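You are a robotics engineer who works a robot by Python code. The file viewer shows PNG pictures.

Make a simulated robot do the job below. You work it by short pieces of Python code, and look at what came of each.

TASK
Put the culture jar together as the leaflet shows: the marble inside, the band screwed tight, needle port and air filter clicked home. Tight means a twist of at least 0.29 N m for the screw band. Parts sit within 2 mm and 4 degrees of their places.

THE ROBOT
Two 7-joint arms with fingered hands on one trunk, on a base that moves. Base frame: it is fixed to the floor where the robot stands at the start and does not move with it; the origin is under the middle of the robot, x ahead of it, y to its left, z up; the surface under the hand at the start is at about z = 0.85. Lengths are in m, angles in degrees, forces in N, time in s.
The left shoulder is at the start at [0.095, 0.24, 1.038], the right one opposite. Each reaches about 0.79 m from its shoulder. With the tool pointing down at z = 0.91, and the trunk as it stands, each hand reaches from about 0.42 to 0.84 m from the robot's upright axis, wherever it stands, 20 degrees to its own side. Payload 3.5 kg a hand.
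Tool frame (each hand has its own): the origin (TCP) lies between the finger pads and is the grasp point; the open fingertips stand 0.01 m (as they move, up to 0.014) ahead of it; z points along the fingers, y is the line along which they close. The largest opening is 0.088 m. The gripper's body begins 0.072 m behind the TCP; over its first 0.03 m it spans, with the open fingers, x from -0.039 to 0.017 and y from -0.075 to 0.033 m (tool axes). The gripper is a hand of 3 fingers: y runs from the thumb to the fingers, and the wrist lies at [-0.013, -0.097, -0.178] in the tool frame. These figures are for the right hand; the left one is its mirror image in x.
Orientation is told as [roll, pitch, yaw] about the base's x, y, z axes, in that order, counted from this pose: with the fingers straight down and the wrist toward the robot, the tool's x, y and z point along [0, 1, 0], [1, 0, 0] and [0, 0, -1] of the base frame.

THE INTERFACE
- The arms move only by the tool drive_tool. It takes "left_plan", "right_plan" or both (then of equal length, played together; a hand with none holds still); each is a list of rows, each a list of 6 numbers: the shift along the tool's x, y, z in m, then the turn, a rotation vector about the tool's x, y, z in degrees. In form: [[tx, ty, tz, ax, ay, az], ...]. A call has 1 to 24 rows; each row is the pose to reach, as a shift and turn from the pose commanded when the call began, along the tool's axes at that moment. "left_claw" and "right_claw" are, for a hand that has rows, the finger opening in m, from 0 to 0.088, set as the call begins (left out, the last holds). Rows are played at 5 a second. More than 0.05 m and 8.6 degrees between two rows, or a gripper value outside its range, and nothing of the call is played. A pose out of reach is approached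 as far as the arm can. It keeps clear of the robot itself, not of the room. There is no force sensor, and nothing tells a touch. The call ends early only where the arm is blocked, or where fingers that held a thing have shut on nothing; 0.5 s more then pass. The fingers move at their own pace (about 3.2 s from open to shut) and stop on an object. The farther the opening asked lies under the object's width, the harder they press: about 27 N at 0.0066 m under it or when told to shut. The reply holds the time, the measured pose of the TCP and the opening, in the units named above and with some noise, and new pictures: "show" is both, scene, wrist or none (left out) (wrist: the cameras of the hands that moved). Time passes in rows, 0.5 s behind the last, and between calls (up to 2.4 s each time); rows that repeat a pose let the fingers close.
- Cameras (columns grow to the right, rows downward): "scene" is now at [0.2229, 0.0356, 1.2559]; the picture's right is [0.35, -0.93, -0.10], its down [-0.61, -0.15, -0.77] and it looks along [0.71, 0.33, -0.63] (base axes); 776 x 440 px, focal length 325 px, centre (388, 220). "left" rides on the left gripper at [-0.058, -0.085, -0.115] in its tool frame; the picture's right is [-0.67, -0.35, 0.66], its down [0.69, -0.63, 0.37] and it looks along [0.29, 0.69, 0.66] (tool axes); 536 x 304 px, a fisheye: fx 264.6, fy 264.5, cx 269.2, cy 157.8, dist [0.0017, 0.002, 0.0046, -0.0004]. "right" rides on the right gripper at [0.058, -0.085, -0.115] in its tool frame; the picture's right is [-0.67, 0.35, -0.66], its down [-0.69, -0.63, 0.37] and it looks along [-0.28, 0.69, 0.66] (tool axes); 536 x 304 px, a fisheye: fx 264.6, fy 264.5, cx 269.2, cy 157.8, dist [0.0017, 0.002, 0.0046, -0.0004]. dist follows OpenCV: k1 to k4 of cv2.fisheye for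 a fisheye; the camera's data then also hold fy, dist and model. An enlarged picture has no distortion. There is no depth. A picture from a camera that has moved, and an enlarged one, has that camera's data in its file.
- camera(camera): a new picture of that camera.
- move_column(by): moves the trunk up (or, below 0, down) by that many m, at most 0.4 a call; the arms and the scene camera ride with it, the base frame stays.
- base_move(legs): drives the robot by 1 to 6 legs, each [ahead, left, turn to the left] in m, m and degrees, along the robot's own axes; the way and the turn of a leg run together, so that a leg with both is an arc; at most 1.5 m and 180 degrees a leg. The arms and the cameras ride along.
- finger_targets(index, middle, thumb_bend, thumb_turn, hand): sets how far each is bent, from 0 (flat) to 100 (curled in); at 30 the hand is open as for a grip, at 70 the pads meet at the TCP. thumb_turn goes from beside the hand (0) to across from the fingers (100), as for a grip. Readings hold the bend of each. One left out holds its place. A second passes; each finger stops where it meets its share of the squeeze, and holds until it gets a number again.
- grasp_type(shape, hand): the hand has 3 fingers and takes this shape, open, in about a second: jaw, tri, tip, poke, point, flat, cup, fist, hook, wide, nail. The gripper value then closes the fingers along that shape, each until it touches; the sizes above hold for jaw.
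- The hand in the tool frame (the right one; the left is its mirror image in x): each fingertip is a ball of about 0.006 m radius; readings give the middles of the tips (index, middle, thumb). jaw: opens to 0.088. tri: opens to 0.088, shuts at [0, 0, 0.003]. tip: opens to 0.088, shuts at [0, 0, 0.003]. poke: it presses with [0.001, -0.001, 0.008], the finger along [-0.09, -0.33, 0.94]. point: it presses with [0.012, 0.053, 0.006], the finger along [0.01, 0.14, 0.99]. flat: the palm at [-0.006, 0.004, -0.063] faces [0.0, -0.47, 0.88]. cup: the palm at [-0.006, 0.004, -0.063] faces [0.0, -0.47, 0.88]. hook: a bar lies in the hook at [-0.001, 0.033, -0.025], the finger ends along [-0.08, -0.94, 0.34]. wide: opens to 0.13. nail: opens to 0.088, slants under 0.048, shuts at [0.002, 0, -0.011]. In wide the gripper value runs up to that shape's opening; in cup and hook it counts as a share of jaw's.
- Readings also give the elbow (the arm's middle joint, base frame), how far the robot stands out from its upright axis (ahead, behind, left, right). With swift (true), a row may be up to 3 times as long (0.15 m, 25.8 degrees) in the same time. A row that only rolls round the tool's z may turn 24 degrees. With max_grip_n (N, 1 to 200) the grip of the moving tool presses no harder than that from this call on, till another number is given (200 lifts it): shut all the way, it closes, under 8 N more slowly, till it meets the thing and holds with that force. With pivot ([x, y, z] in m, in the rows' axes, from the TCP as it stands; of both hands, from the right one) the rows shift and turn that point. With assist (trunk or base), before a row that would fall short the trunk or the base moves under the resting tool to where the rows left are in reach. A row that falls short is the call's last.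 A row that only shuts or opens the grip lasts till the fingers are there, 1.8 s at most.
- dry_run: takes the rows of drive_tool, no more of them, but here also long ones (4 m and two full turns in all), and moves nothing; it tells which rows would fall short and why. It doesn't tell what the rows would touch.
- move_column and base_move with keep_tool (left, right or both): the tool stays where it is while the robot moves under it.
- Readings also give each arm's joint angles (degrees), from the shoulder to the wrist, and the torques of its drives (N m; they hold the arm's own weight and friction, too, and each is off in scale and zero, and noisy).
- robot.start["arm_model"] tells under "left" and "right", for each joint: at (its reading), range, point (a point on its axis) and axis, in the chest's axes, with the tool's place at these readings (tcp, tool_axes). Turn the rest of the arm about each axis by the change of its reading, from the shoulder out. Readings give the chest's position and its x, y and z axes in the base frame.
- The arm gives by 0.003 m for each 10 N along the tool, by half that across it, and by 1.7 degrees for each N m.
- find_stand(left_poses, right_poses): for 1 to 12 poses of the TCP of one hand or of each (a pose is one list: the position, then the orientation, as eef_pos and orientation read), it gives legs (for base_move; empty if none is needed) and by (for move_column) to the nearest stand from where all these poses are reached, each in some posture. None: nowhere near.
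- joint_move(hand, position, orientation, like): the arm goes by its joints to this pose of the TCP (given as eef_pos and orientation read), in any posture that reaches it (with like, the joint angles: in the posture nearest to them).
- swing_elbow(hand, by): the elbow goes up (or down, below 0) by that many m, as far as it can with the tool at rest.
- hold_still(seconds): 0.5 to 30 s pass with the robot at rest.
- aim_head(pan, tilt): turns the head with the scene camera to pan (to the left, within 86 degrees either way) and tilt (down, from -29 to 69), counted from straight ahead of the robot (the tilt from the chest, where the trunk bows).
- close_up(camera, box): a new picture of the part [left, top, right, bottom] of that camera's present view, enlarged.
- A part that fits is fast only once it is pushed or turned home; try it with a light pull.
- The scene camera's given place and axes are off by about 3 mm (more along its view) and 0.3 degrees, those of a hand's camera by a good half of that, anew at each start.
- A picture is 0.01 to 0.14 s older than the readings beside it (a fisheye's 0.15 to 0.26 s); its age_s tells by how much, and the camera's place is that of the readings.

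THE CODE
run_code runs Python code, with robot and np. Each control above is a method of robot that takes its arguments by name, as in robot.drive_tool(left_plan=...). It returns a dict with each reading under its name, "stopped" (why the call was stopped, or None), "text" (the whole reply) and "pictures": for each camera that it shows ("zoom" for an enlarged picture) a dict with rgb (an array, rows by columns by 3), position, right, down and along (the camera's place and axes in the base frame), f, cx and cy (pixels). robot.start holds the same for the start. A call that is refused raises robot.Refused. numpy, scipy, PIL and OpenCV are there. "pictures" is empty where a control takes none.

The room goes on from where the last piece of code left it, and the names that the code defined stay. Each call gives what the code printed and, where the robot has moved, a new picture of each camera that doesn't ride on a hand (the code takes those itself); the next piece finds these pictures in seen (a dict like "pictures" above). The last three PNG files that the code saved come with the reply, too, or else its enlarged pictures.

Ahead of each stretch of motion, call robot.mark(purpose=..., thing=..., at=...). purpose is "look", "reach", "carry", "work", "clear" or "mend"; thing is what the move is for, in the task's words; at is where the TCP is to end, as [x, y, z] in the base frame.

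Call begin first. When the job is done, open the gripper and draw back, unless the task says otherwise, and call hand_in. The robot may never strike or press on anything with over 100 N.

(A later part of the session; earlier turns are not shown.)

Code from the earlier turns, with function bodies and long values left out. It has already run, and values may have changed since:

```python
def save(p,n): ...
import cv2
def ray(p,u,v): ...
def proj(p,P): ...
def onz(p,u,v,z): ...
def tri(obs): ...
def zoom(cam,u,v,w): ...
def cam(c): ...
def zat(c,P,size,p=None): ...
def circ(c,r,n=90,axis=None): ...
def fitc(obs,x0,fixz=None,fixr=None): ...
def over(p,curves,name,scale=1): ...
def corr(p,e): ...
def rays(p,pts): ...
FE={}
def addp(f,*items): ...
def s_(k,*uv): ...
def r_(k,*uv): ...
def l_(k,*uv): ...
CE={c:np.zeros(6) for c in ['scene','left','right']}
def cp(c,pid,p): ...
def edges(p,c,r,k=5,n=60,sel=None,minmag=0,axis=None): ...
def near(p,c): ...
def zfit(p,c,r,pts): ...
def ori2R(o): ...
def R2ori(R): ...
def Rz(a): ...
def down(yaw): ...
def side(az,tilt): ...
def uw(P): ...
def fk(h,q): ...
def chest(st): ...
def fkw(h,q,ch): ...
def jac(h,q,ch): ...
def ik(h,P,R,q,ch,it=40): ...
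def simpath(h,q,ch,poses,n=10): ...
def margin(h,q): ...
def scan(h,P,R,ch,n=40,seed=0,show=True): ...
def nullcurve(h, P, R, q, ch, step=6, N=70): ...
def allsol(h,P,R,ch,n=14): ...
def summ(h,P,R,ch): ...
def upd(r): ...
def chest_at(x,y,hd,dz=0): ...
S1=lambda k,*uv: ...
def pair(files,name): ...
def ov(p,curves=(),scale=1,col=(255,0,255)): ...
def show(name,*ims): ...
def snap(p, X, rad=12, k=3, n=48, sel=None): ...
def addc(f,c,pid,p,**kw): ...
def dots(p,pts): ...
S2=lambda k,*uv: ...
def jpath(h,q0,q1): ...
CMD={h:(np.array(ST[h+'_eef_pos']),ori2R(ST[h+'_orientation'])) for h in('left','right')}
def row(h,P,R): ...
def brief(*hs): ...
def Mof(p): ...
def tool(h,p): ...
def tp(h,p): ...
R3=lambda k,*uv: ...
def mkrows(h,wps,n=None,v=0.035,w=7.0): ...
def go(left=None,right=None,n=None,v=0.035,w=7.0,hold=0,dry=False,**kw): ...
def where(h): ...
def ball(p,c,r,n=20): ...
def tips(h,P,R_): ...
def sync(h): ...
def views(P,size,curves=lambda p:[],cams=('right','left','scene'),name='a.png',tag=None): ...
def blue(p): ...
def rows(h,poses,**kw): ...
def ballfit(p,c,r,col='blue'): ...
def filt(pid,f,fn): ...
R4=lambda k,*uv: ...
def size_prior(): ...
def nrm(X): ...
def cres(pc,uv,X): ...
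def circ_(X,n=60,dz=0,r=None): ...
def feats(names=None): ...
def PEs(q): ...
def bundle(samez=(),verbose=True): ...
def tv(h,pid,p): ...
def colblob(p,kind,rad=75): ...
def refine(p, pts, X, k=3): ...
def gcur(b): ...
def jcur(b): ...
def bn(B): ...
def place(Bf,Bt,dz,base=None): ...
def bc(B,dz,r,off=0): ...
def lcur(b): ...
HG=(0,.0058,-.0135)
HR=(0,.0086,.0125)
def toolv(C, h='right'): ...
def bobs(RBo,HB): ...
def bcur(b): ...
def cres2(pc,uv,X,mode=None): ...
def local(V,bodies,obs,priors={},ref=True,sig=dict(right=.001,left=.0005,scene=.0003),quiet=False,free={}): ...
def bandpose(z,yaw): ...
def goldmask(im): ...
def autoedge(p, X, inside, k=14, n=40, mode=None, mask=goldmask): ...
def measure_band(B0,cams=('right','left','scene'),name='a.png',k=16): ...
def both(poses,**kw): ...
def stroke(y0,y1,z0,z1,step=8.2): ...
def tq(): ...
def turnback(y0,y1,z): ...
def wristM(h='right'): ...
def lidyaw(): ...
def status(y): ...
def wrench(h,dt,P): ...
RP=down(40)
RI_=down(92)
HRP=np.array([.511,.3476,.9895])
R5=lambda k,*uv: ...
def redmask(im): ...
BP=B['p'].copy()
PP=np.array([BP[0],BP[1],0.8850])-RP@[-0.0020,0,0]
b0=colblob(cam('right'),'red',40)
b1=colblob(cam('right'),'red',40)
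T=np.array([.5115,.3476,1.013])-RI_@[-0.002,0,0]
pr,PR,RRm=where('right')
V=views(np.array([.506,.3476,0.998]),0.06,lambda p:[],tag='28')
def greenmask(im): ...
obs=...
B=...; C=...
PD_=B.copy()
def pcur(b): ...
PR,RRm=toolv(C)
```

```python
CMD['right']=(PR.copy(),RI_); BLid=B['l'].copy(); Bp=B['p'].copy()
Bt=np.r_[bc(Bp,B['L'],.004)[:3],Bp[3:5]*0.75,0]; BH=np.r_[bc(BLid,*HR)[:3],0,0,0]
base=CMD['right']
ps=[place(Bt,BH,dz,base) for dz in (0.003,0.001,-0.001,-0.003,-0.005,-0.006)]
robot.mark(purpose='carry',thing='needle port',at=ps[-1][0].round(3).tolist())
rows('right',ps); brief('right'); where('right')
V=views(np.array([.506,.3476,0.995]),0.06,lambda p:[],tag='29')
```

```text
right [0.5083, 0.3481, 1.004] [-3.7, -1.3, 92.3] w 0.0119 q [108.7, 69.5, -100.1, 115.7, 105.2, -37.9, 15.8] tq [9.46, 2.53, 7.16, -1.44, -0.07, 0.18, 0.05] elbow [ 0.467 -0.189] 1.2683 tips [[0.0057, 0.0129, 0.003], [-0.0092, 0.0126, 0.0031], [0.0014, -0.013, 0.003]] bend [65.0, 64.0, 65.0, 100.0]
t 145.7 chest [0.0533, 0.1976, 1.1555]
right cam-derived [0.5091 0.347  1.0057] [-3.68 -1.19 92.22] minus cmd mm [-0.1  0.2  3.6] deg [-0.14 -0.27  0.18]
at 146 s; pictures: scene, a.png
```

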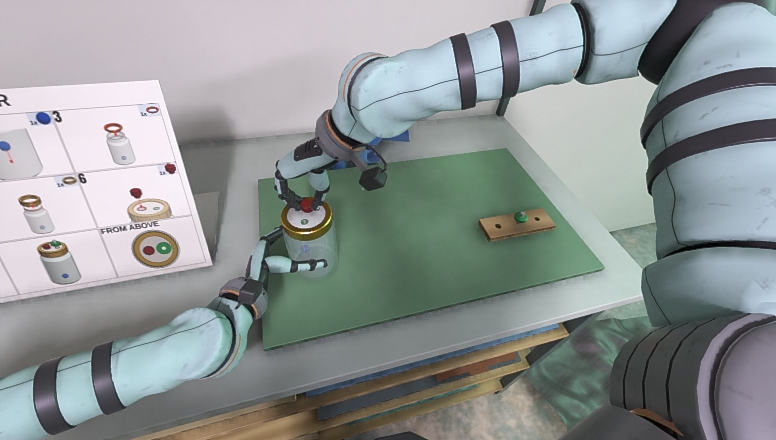

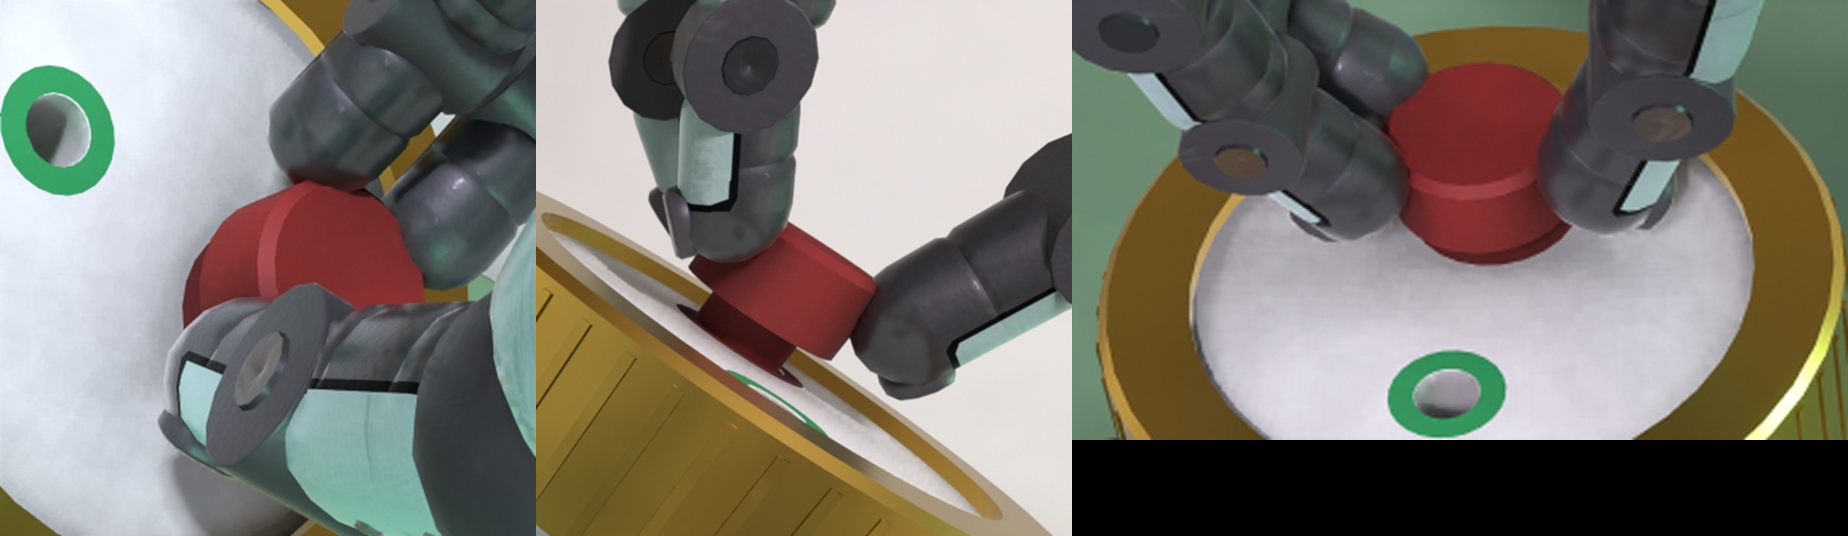

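```python
robot.mark(purpose='work',thing='needle port',at=place(Bt,BH,-0.0077,base)[0].round(3).tolist())
rows('right',[place(Bt,BH,dz,base) for dz in (-0.007,-0.0085,-0.010,-0.011,-0.011)],right_claw=0.0,max_grip_n=16); brief('right'); where('right')
V=views(np.array([.506,.3476,0.995]),0.06,lambda p:[],tag='30')
```

```text
right [0.5094, 0.3482, 1.0007] [-3.7, -1.5, 92.3] w 0.0109 q [108.2, 69.3, -100.2, 115.7, 104.2, -37.4, 16.1] tq [8.08, 1.82, 5.81, -1.41, -0.06, 0.04, -0.02] elbow [ 0.467 -0.19 ] 1.2702 tips [[0.0049, 0.0114, 0.0025], [-0.0092, 0.0116, 0.0035], [0.0011, -0.0109, 0.0033]] bend [67.0, 65.0, 66.0, 100.0]
t 147.1 chest [0.0529, 0.1973, 1.1555]
right cam-derived [0.508  0.3471 1.0007] [-3.69 -1.4  92.26] minus cmd mm [-1.3  0.3  3.5] deg [ 0.07 -0.27  0.22]
at 147 s; pictures: scene, a.png
```

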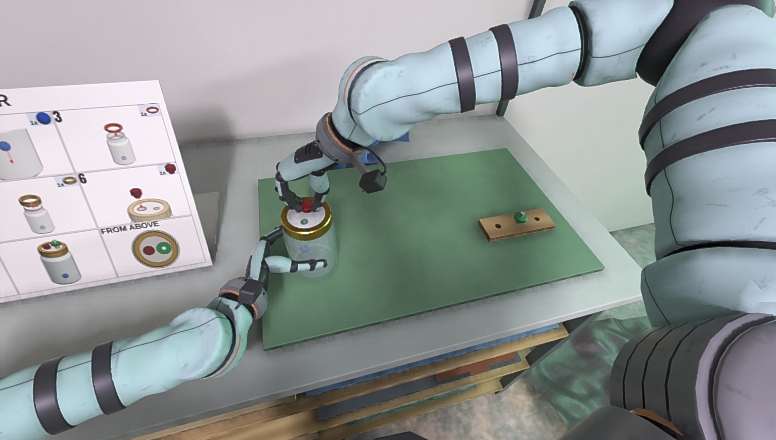

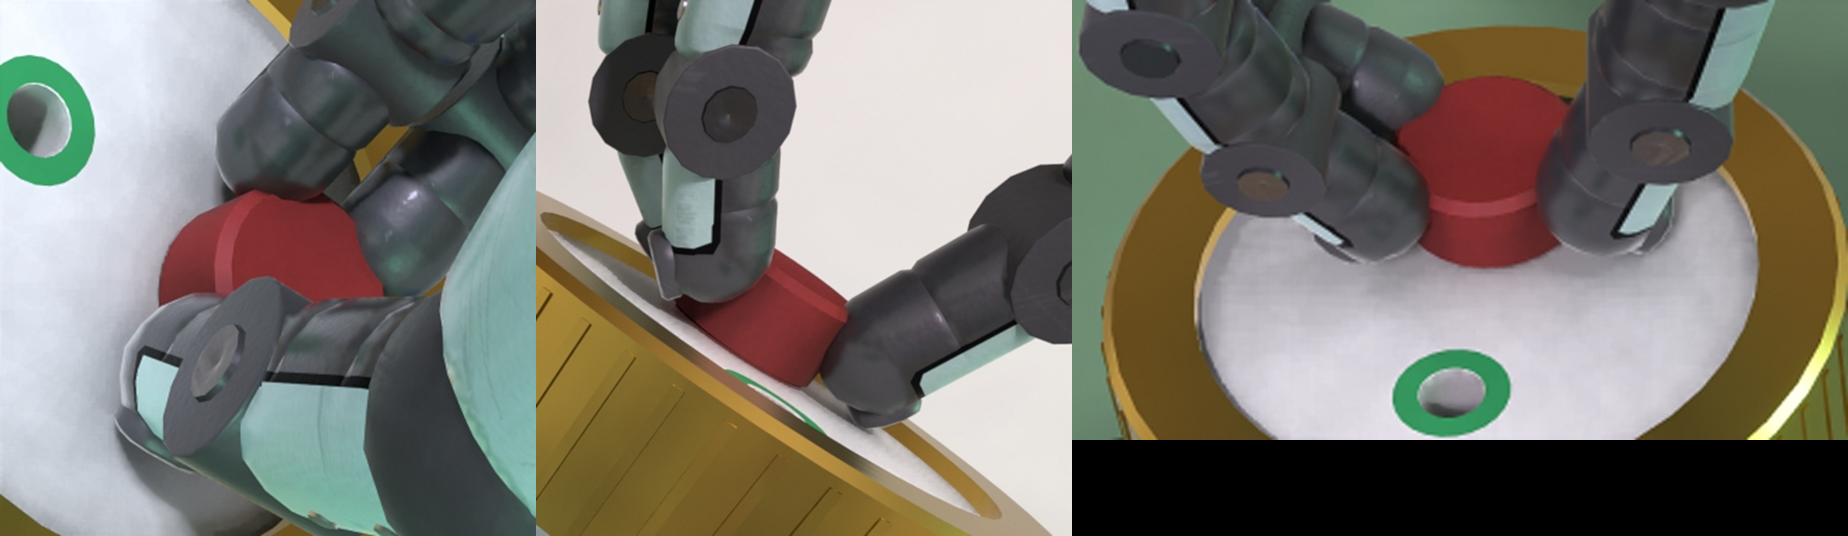

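```python
def measure_port(name='a.png',cams=('right','left','scene')):
    V={c:corr(zat(c,np.array([.503,.3476,0.993]),0.085),CE[c]) for c in cams}; C=V
    Bd=dict(p=np.r_[BH[:3],0,0,0],l=BLid.copy())
    import io,contextlib
    for kk in (12,4):
        obs=[]
        for c in cams:
            for n,cr,ins,mode,mask in [('p',(0,.0093),True,'near',redmask),('p',(.009,.0087),True,'far',redmask),('l',HG,True,None,greenmask),('l',(.0015,.0278),False,'near',goldmask),('l',(0,.0278),False,'far',goldmask),('l',(-.0155,.0368),True,'near',goldmask)]:
                if c=='left' and cr==HG: continue
                a=autoedge(C[c],bc(Bd[n],*cr),ins,kk if not(c=='left' and cr[1]==.0278) else 4,mode=mode,mask=mask,n=36)
                if len(a)>1: obs.append((c,n,cr,a,mode))
        with contextlib.redirect_stdout(io.StringIO()) as f: C,Bd=local(V,Bd,obs,ref=False,priors=dict(p=[.01,.01,.01,.02,.02,1]),quiet=True)
    print(f.getvalue()); print('port minus hole mm',((Bd['p'][:3]-bc(Bd['l'],*HR)[:3])*1000).round(2))
    show(name,*[dots(ov(C[c],pcur(Bd['p'])[:2]),[q for o in obs if o[0]==c for q in o[3]]) for c in cams])
    return C,Bd
C,Bd=measure_port(); PR,RRm=toolv(C); print(PR,PR-CMD['right'][0])
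```

```text
right cam shift mm [-0.7  0.6 -0.7]
left cam shift mm [ 0.6 -0.4  0.6]
scene cam shift mm [-0.2  0.1 -0.1]
p [0.5106 0.3483 0.9908] tilt,yaw deg [-2.62  0.26 -0.  ]
l [0.4985 0.3475 0.9902] tilt,yaw deg [-0.3   0.24  1.24]

port minus hole mm [-0.45  0.53  0.54]
[0.50728808 0.3476685  0.99998952] [-0.00195517  0.0008299   0.00282731]
at 147 s; pictures: a.png
```

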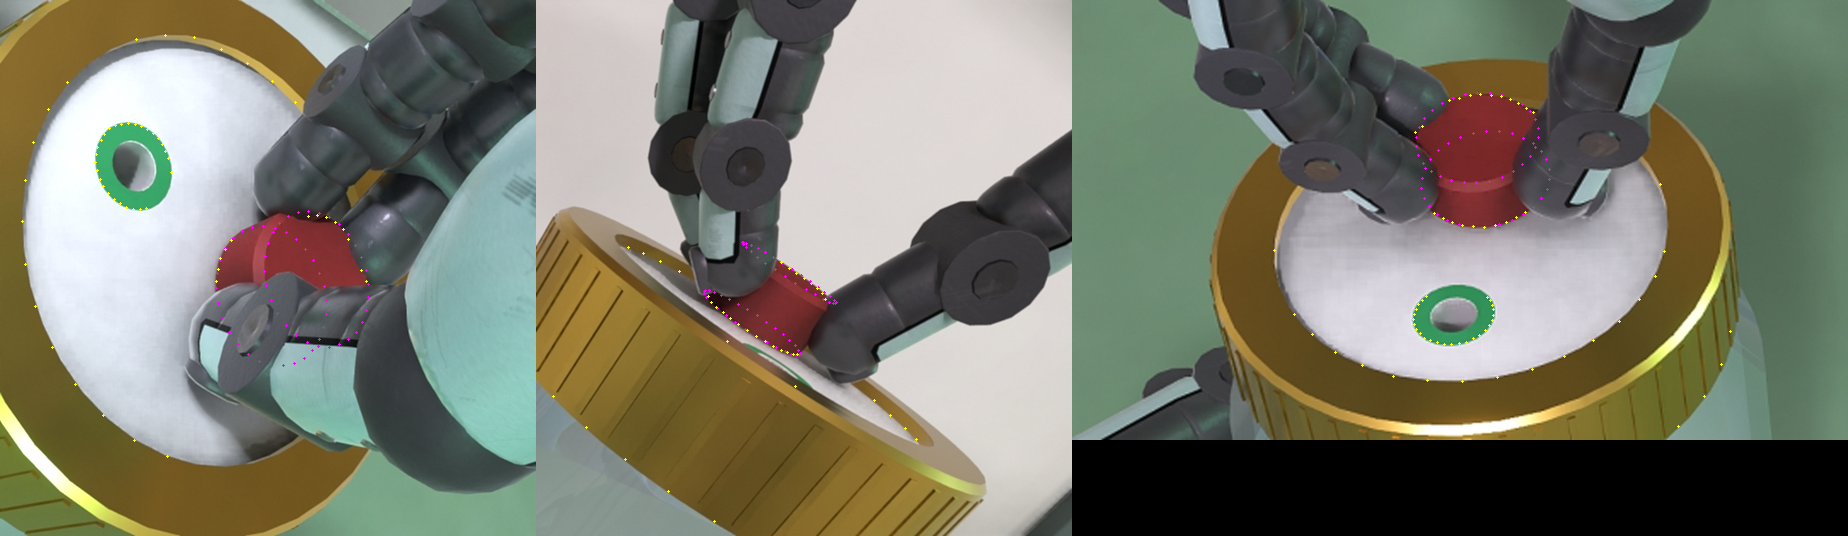

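```python
base2=CMD['right']; Bf=np.r_[Bd['p'][:3],np.radians(-2.2),0,0]; Bto=np.r_[Bd['p'][:3],0,0,0]
rows('right',[place(Bf,Bto,dz,base2) for dz in (-0.0015,-0.003,-0.003)]); brief('right'); where('right')
C,Bd=measure_port(); PR,RRm=toolv(C); print(PR,PR-CMD['right'][0])
```

```text
right [0.5091, 0.3483, 0.9989] [-1.5, -1.4, 92.1] w 0.011 q [107.0, 69.3, -99.2, 114.4, 108.8, -37.8, 12.7] tq [6.22, -0.04, 3.06, 0.09, 0.19, -0.31, 0.0] elbow [ 0.469 -0.193] 1.265 tips [[0.0049, 0.0114, 0.0025], [-0.0095, 0.0116, 0.0029], [0.0017, -0.0103, 0.003]] bend [67.0, 65.0, 66.0, 100.0]
t 147.9 chest [0.0532, 0.1971, 1.156]
right cam-derived [0.5078 0.3485 1.0007] [-1.36 -1.38 92.12] minus cmd mm [-1.7  1.7  6.5] deg [-0.03 -0.14  0.13]
right cam shift mm [ 0.3 -0.6 -2.1]
left cam shift mm [ 0.1 -0.1  0.7]
scene cam shift mm [-0.1  0.1 -0.1]
p [0.5106 0.3473 0.9903] tilt,yaw deg [ 1.39  1.61 -0.  ]
l [0.4988 0.3476 0.9903] tilt,yaw deg [-0.71  0.34  0.95]

port minus hole mm [-0.74 -0.55 -0.12]
[0.50808786 0.34791254 0.99854801] [-0.001399    0.00107394  0.00433968]
at 148 s; pictures: scene, a.png
```

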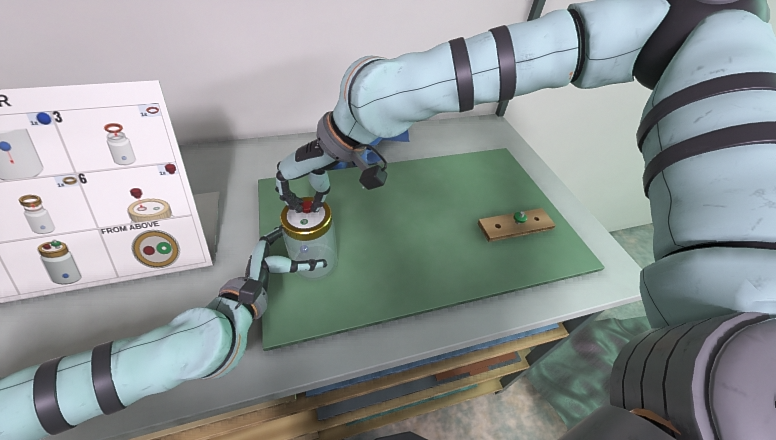

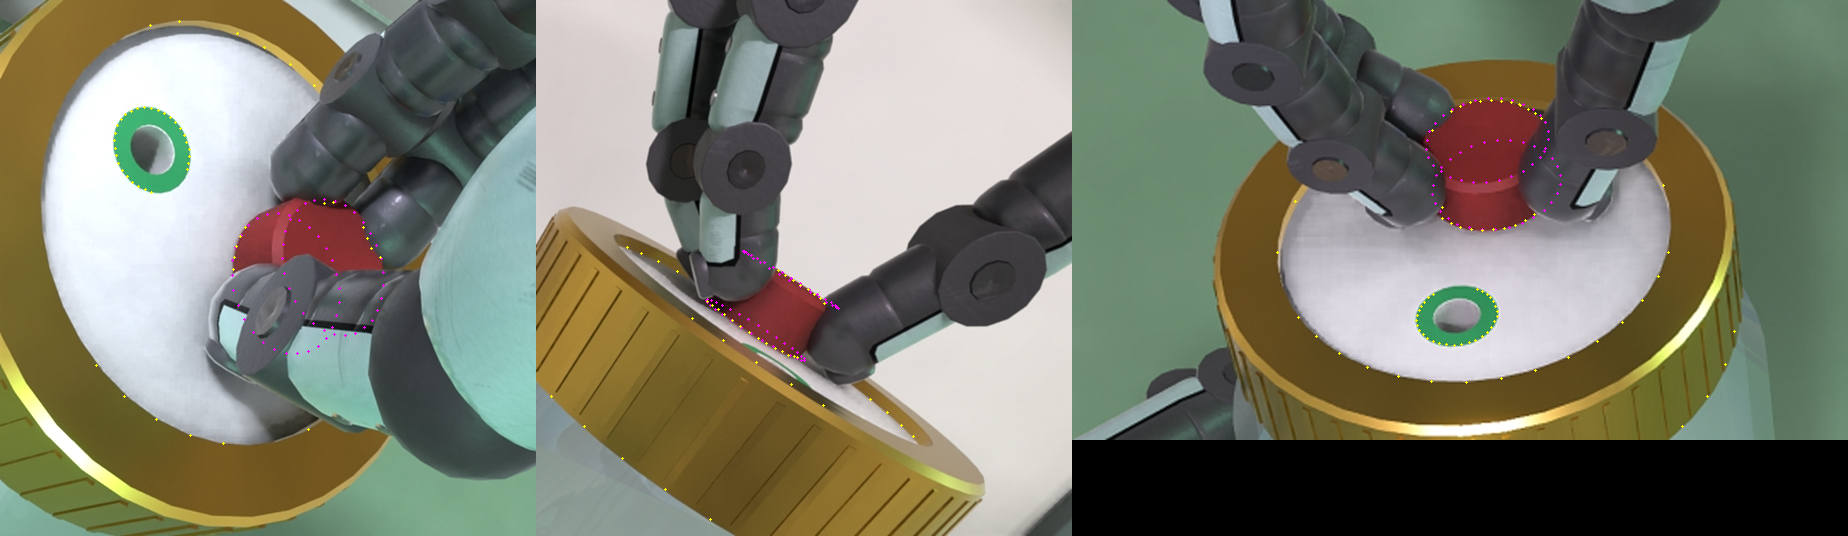

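```python
P0,R_=CMD['right']
rows('right',[(P0+[-0.0005,0.0005,z],R_) for z in (0.004,0.0065,0.0075,0.0075)],right_claw=0.0,max_grip_n=8); brief('right'); where('right')
C,Bd=measure_port(); PR,RRm=toolv(C); print(PR,PR-CMD['right'][0])
```

```text
right [0.5099, 0.3484, 1.0037] [-1.3, -1.4, 92.3] w 0.012 q [107.4, 69.4, -98.9, 114.3, 109.6, -38.4, 12.6] tq [9.7, 2.18, 6.9, -1.67, -0.03, 0.19, -0.02] elbow [ 0.469 -0.19 ] 1.2679 tips [[0.0036, 0.0096, 0.0023], [-0.0095, 0.0108, 0.0029], [0.0, -0.0121, 0.0022]] bend [68.0, 66.0, 65.0, 100.0]
t 149.0 chest [0.0531, 0.1964, 1.1557]
right cam-derived [0.5078 0.3468 1.0035] [-1.39 -1.37 92.15] minus cmd mm [-1.1 -0.5  1.8] deg [-0.04 -0.18  0.16]
right cam shift mm [-0.3  1.5 -1.6]
left cam shift mm [ 0.3 -0.4  0.8]
scene cam shift mm [-0.1  0.  -0.1]
p [0.5101 0.3476 0.9905] tilt,yaw deg [1.68 1.66 0.  ]
l [0.4987 0.3476 0.9904] tilt,yaw deg [-0.63  0.52  1.18]

port minus hole mm [-1.07 -0.22 -0.03]
[0.50757344 0.34829985 1.00195482] [-0.00141342  0.00096125  0.00024649]
at 149 s; pictures: scene, a.png
```

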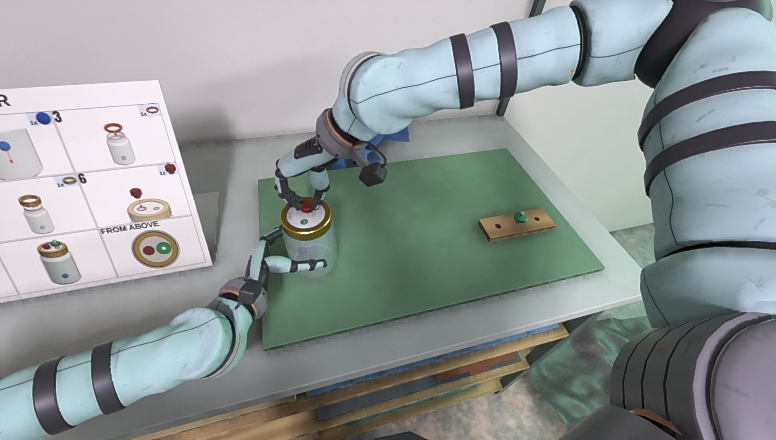

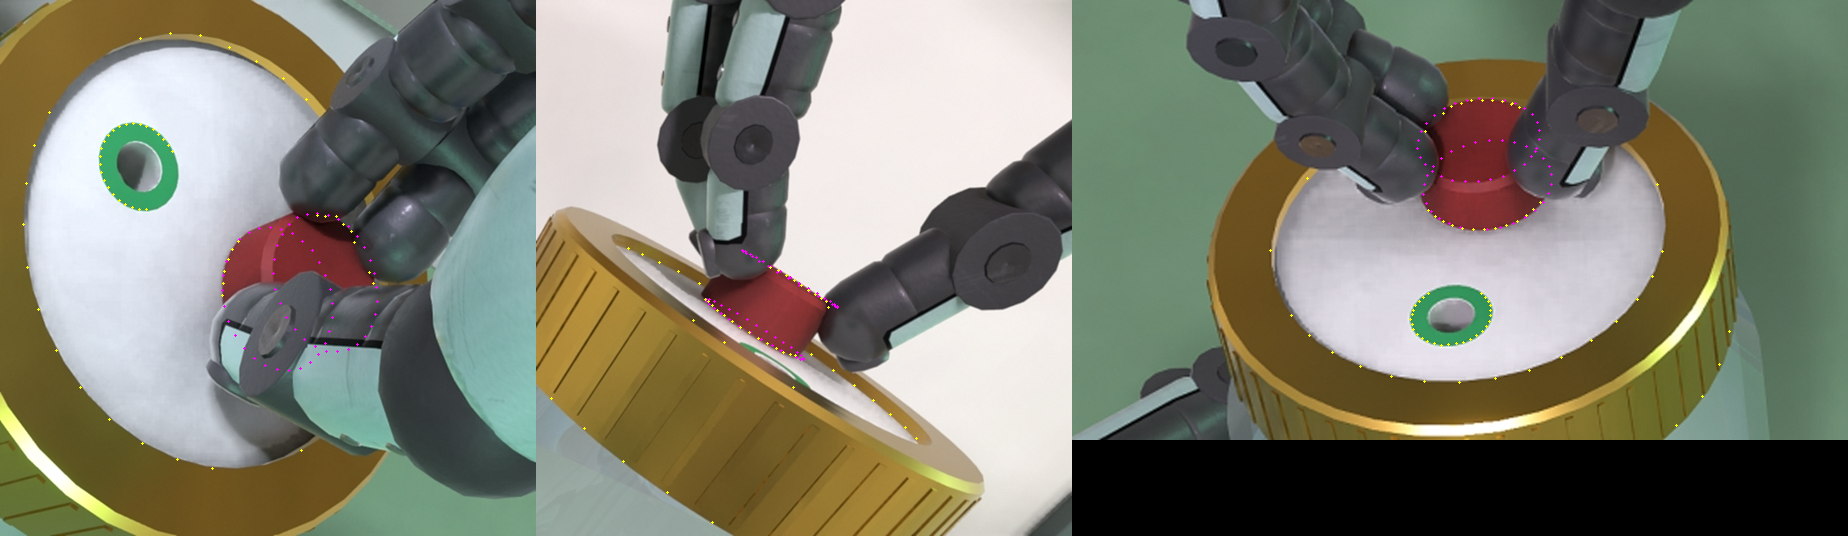

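```python
P0,R_=CMD['right']; P1=P0+[0.0003,0,-0.003]
rows('right',[(P0,R_),(P1,R_)],right_claw=0.021)
rows('right',[(P1,R_)],right_claw=0.0,max_grip_n=10); brief('right','left')
C,Bd=measure_port('a.png'); PR,RRm=toolv(C); print(PR,PR-CMD['right'][0],'tcp over head bottom',PR[2]-Bd['p'][2])
rows('right',[(P1+[0,0,z],R_) for z in (0.0015,0.0028,0.0028)]); brief('right','left')
C,Bd=measure_port('b.png'); PR,RRm=toolv(C); print(PR,PR-CMD['right'][0],'tcp over head bottom',PR[2]-Bd['p'][2])
```

```text
right [0.5095, 0.3484, 0.9996] [-1.3, -1.4, 92.3] w 0.0131 q [107.0, 69.3, -99.0, 114.3, 109.1, -38.0, 12.6] tq [10.13, 2.9, 7.81, -1.65, -0.09, 0.33, 0.08] elbow [ 0.468 -0.192] 1.2666 tips [[0.0049, 0.0105, 0.0029], [-0.0087, 0.0124, 0.0028], [0.0003, -0.0136, 0.0022]] bend [66.0, 64.0, 64.0, 100.0]
left [0.4969, 0.3521, 0.9179] [-74.9, 0.0, 37.1] w 0.0768 q [64.4, 36.3, -83.1, 107.9, 141.4, 47.5, -16.7] tq [11.31, 1.89, 4.83, 2.61, -0.28, -0.07, -0.14] elbow [0.343 0.569] 1.0297 tips [[-0.0045, 0.0431, 0.0048], [0.009, 0.0434, 0.004], [0.0002, -0.0427, 0.0031]] bend [36.0, 36.0, 35.0, 98.0]
t 151.9 chest [0.0533, 0.1966, 1.1557]
right cam shift mm [-0.   0.3 -0.7]
left cam shift mm [-0.2  0.1  0.4]
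scene cam shift mm [ 0.1 -0.  -0.1]
p [0.5112 0.3474 0.9906] tilt,yaw deg [1.18 0.58 0.  ]
l [0.4997 0.3473 0.9904] tilt,yaw deg [-0.69  0.25  1.05]

port minus hole mm [-0.99 -0.11  0.02]
[0.50917075 0.34781128 0.9993894 ] [-0.00011611  0.00047268  0.00068107] tcp over head bottom 0.008798654841856268
right [0.5095, 0.3486, 1.0051] [-1.5, -1.5, 92.2] w 0.0104 q [107.4, 69.5, -98.7, 114.2, 110.0, -38.6, 12.3] tq [8.64, 2.28, 5.63, -1.85, -0.17, -0.02, -0.07] elbow [ 0.469 -0.19 ] 1.2645 tips [[0.0052, 0.0078, 0.0032], [-0.0088, 0.0106, 0.0033], [0.001, -0.0082, 0.0019]] bend [70.0, 66.0, 65.0, 100.0]
left [0.4968, 0.3521, 0.9179] [-75.0, 0.1, 37.0] w 0.0768 q [64.4, 36.2, -83.1, 107.7, 141.5, 47.4, -16.6] tq [11.27, 1.62, 4.77, 3.74, -0.33, -0.34, -0.13] elbow [0.343 0.569] 1.0297 tips [[-0.0045, 0.0431, 0.0048], [0.009, 0.0434, 0.004], [0.0002, -0.0427, 0.0031]] bend [36.0, 36.0, 35.0, 98.0]
t 153.0 chest [0.0527, 0.1965, 1.1558]
right cam shift mm [ 0.9 -0.3 -1.3]
left cam shift mm [-0.5  0.1  0.6]
scene cam shift mm [ 0.1 -0.  -0.1]
p [0.5109 0.3477 0.9907] tilt,yaw deg [1.66 1.51 0.  ]
l [0.4995 0.3475 0.9905] tilt,yaw deg [-0.77  0.26  0.95]

port minus hole mm [-1.12  0.01 -0.07]
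[0.50858084 0.3477786  1.00391757] [-0.00070602  0.00044     0.00240924] tcp over head bottom 0.013265136266095157
at 153 s; pictures: scene, a.png, b.png
```

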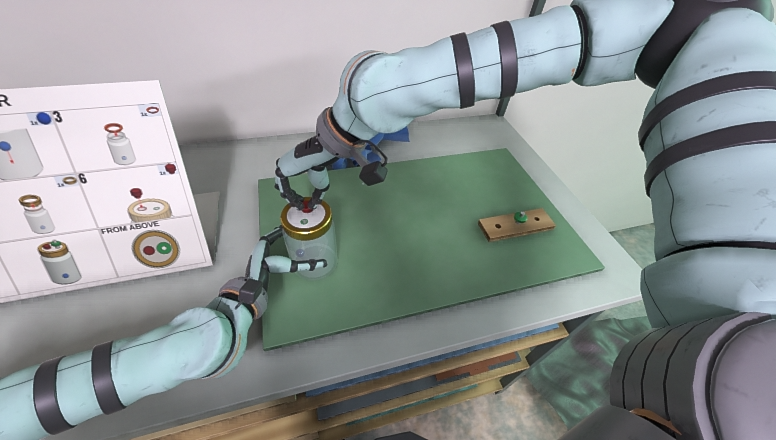

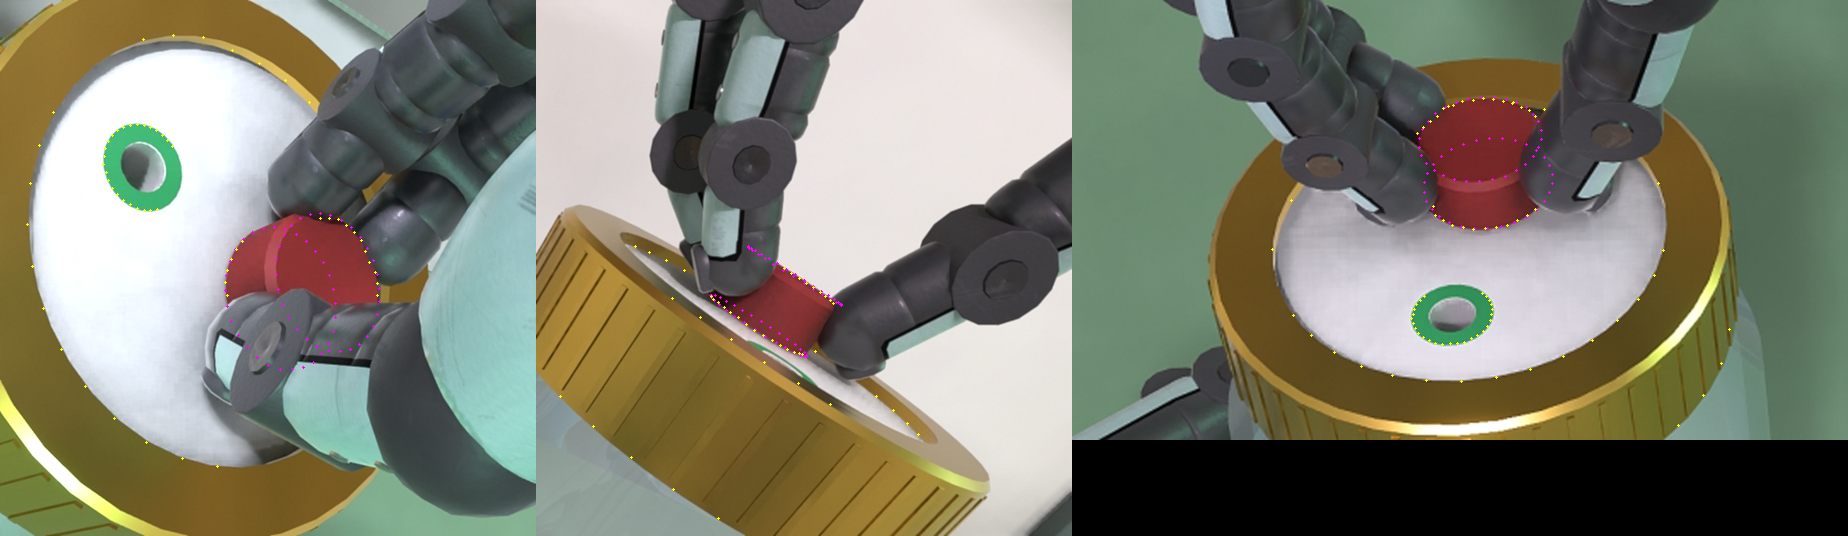

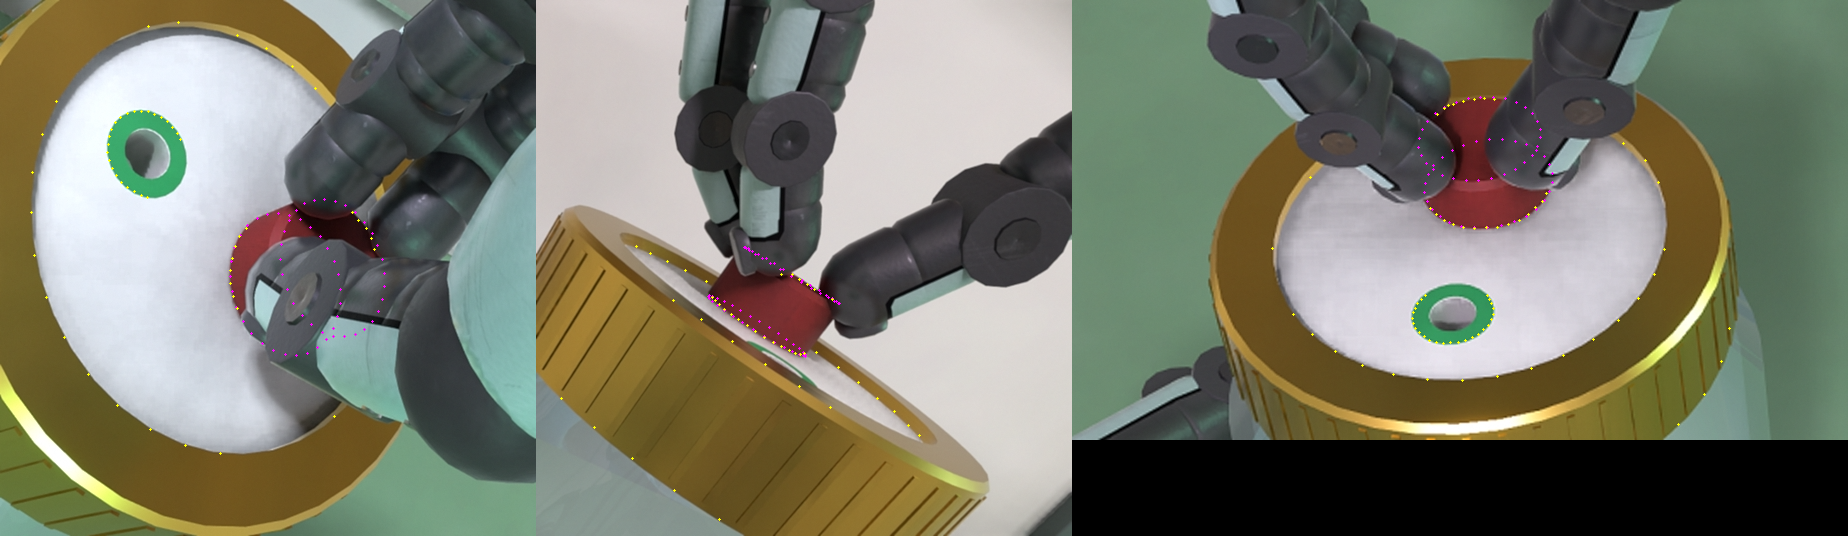

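```python
P0,R_=CMD['right']; BLid=Bd['l'].copy()
FT=FE['ftop'].copy(); PF=np.array([FT[0],FT[1],0.8928])-RP@[-0.002,0,0]
robot.mark(purpose='reach',thing='air filter',at=PF.round(3).tolist())
path=[(P0+[0,0,0.025],RI_),(np.array([0.56,0.19,1.03]),down(70)),(PF+[-0.01,0.025,0.075],down(43)),(PF+[0,0,0.026],RP)]
go(right=path+[(PF,RP)],dry=True)
go(right=path,right_claw=0.038,hold=2); brief('right','left')
pr,PR,RRm=where('right');where('left')
V=views(FT+[0,0,-.005],0.085,lambda p:[ball(p,t,.006) for t in tips('right',PR,RRm)]+feats(['ftop']),tag='31')
C,Bd=measure_port('b.png',('left','scene'))
```

```text
19 rows every row is in reach
right fingertips at the last pose, as now bent (base frame): [[0.629, -0.026, 0.892], [0.64, -0.035, 0.892], [0.619, -0.039, 0.894]]
["right joints allow a turn about the tool's z of: [0.0, 0.0]"]
right [0.6259, -0.0349, 0.9218] [0.0, -0.1, 40.0] w 0.0362 q [97.3, 120.1, -120.0, 114.3, 104.1, -25.8, 3.6] tq [2.08, 0.86, 6.81, -0.64, -0.05, 0.13, 0.07] elbow [ 0.252 -0.34 ] 1.2446 tips [[0.0054, 0.0247, 0.0032], [-0.0085, 0.0239, 0.0026], [0.0008, -0.0259, 0.0024]] bend [53.0, 53.0, 53.0, 100.0]
left [0.4968, 0.3517, 0.9179] [-75.0, 0.1, 37.0] w 0.0768 q [64.2, 36.2, -83.1, 107.5, 141.3, 47.1, -16.4] tq [11.38, 2.63, 5.04, 2.6, -0.26, -0.07, -0.14] elbow [0.343 0.569] 1.0276 tips [[-0.0045, 0.0431, 0.0048], [0.009, 0.0434, 0.004], [0.0002, -0.0427, 0.0031]] bend [36.0, 36.0, 35.0, 98.0]
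t 157.7 chest [0.0525, 0.1958, 1.1553]
right cam-derived [ 0.6248 -0.0349  0.9219] [3.000e-02 1.200e-01 3.978e+01] minus cmd mm [-0.9  1.3  3.1] deg [-0.05  0.11 -0.22]
left cam-derived [0.498  0.3508 0.9179] [-7.497e+01 -5.000e-02  3.683e+01] minus cmd mm [ 0.7  0.1 -0.6] deg [ 0.05 -0.02 -0.07]
left cam shift mm [-0.1  0.2  0.2]
scene cam shift mm [ 0.  -0.1 -0.1]
p [0.5112 0.3475 0.9904] tilt,yaw deg [ 0.69 -0.07 -0.  ]
l [0.4998 0.347  0.9902] tilt,yaw deg [-0.79  0.14  0.73]

port minus hole mm [-1.13  0.36  0.06]
at 158 s; pictures: scene, a.png, b.png
```

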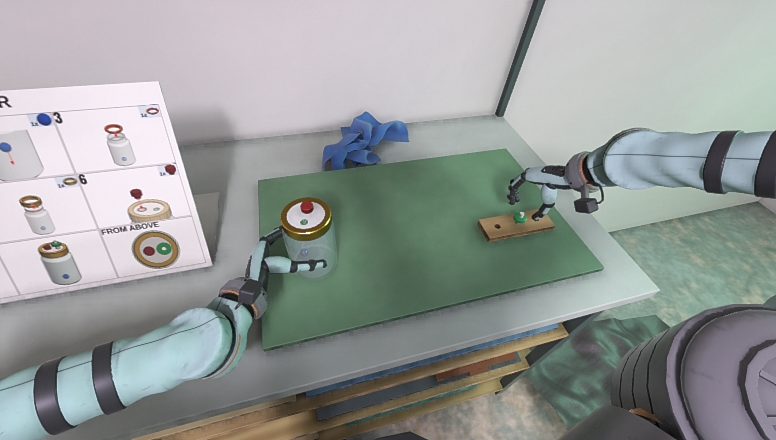

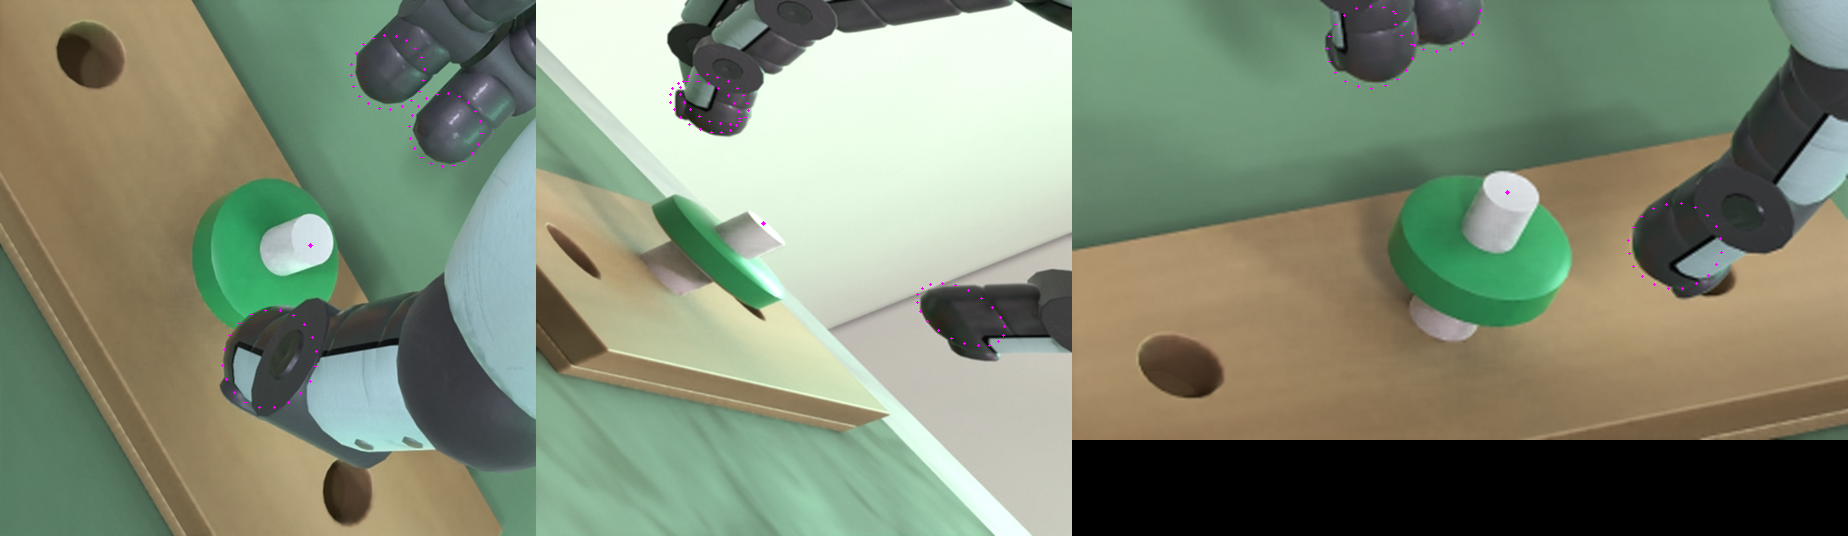

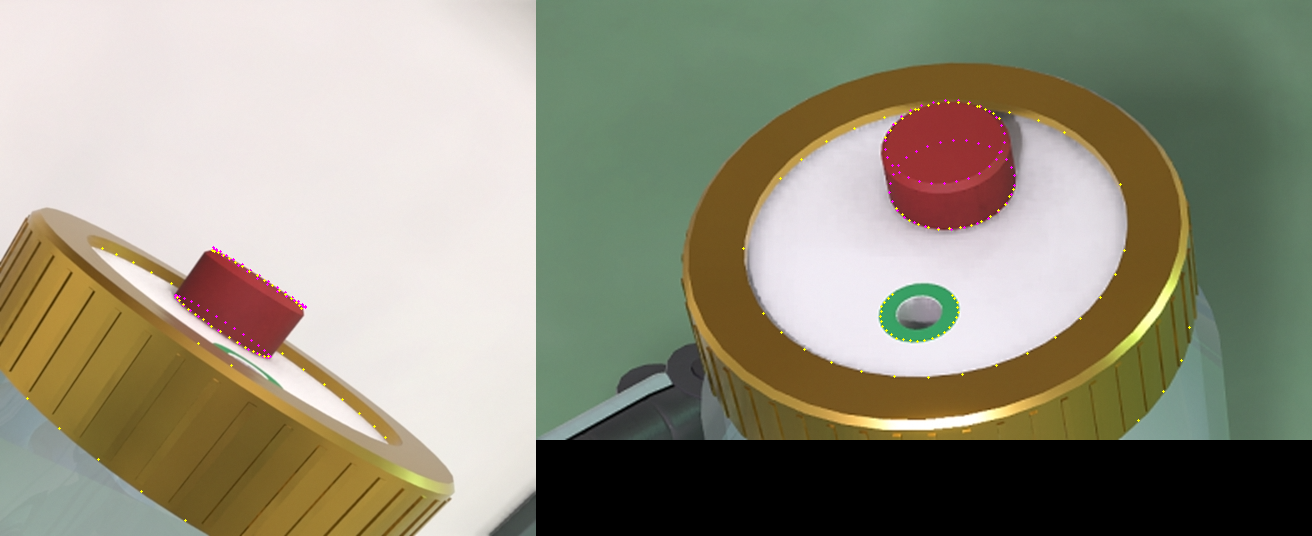

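```python
obs=[('right','f',(0,.0041),[(293,238),(311,213),(334,241),(315,265)]),
('scene','f',(0,.0041),[(411,189),(436,171),(467,195),(441,213)]),
('left','f',(0,.0041),[(213,214),(246,245),(192,228),(226,258)],'side'),('left','f',(0,.0041),[(225,218),(240,232)],'far'),
('scene','f',('Zb',.005),[(339,316),(352,333),(378,340),(400,332)],'near'),('left','f',('Zb',.005),[(112,267),(128,283),(142,292)],'near')]
Bf=np.array([*FT,0,0,0])
for c in V:
    a=autoedge(V[c],bc(Bf,-.017,.0125),True,9,mode='near',mask=greenmask,n=30)
    if c=='right': a=a[a[:,0]<228]
    obs.append((c,'f',('Z1','R'),a,'near'))
obs+=[('right','f',('Z0','R'),[(240,184),(270,178),(300,188),(338,275)]),('scene','f',('Z0','R'),[(350,185),(385,175),(490,230),(499,257)]),('left','f',('Z0','R'),[(140,196),(165,205),(190,222),(236,277)],'far')]
C,B=local(V,dict(f=Bf),obs,priors=dict(f=[.0005,.0005,.0005,.005,.005,1]),free=dict(Zb=-.0285,Z1=-.017,Z0=-.0115,R=.0125))
FD=B.copy(); PR,RRm=toolv(C); print(PR,PR-CMD['right'][0])
def fcur(b): return [circ_(bc(b,*a),30) for a in[(0,.0041),(FD['Z0'],FD['R']),(FD['Z1'],FD['R']),(FD['Zb'],.005)]]
show('a.png',*[ov(C[c],fcur(B['f'])+[ball(C[c],t,.006) for t in tips('right',PR,RRm)]) for c in C])
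```

```text
right f (0, 0.0041) None 4 rms px 0.3 mean -0.2
   scene f (0, 0.0041) None 4 rms px 0.6 mean 0.2
   left f (0, 0.0041) side 4 rms px 1.4 mean -1.0
   left f (0, 0.0041) far 2 rms px 0.4 mean -0.3
   scene f ('Zb', 0.005) near 4 rms px 0.2 mean 0.0
   left f ('Zb', 0.005) near 3 rms px 0.9 mean -0.1
   right f ('Z1', 'R') near 6 rms px 1.0 mean -0.4
   left f ('Z1', 'R') near 10 rms px 0.5 mean 0.1
   scene f ('Z1', 'R') near 6 rms px 0.2 mean -0.0
   right f ('Z0', 'R') None 4 rms px 1.0 mean 0.3
   scene f ('Z0', 'R') None 4 rms px 0.2 mean 0.1
   left f ('Z0', 'R') far 4 rms px 1.2 mean 0.4
right cam shift mm [-0.7 -0.9 -0.2]
left cam shift mm [0.5 0.3 0.1]
scene cam shift mm [-0.  0. -0.]
f [ 0.6268 -0.0379  0.9044] tilt,yaw deg [-0.14  0.05  0.  ]
{'Zb': -0.0279, 'Z1': -0.0159, 'Z0': -0.0101, 'R': 0.0125}
[ 0.62413252 -0.03577071  0.9217252 ] [-0.00160392  0.00038927  0.0029252 ]
at 158 s; pictures: a.png
```

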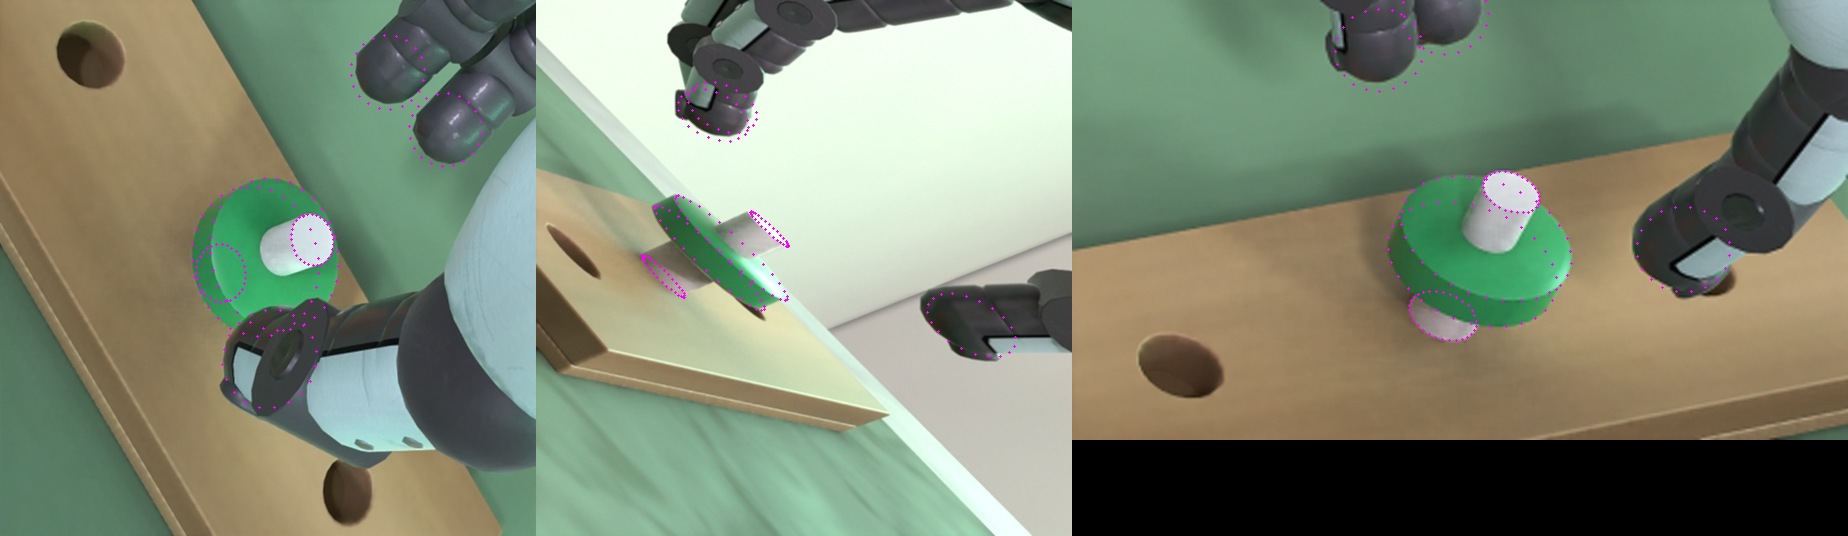

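```python
BF=B['f'].copy(); CMD['right']=(PR+[0.0003,0.0003,0.0003],RP)
PF=np.array([BF[0],BF[1],0.8938])-RP@[-0.0020,0,0]
go(right=[(PF,RP)],n=5); brief('right')
rows('right',[(PF,RP)],right_claw=0.0,max_grip_n=7); brief('right')
pr,PR,RRm=where('right')
V=views(BF[:3]-[0,0,.012],0.065,lambda p:[ball(p,t,.006) for t in tips('right',PR,RRm)]+fcur(BF),tag='32')
```

```text
["right joints allow a turn about the tool's z of: [0.0, 0.0]"]
right [0.6278, -0.0346, 0.892] [0.0, -0.1, 40.0] w 0.0362 q [94.3, 116.1, -123.1, 112.6, 100.5, -18.0, 3.2] tq [2.44, 2.6, 6.2, -0.47, -0.01, 0.23, 0.04] elbow [ 0.269 -0.333] 1.2447 tips [[0.0054, 0.0247, 0.0032], [-0.0085, 0.0239, 0.0026], [0.0008, -0.0259, 0.0024]] bend [53.0, 53.0, 53.0, 100.0]
t 159.1 chest [0.0526, 0.1958, 1.1553]
right [0.628, -0.0351, 0.8922] [0.0, -0.1, 40.0] w 0.019 q [94.3, 116.2, -123.1, 112.5, 100.8, -18.0, 3.0] tq [2.83, 1.76, 6.17, -0.7, -0.02, 0.19, 0.03] elbow [ 0.267 -0.335] 1.2425 tips [[0.0046, 0.0162, 0.0033], [-0.0096, 0.0174, 0.0036], [-0.0002, -0.0152, 0.003]] bend [61.0, 60.0, 62.0, 100.0]
t 160.8 chest [0.0526, 0.1958, 1.1553]
right cam-derived [ 0.6278 -0.0355  0.893 ] [ 0.07  0.12 39.83] minus cmd mm [ 2.4  0.8 -0.8] deg [-0.02  0.14 -0.17]
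at 161 s; pictures: scene, a.png
```

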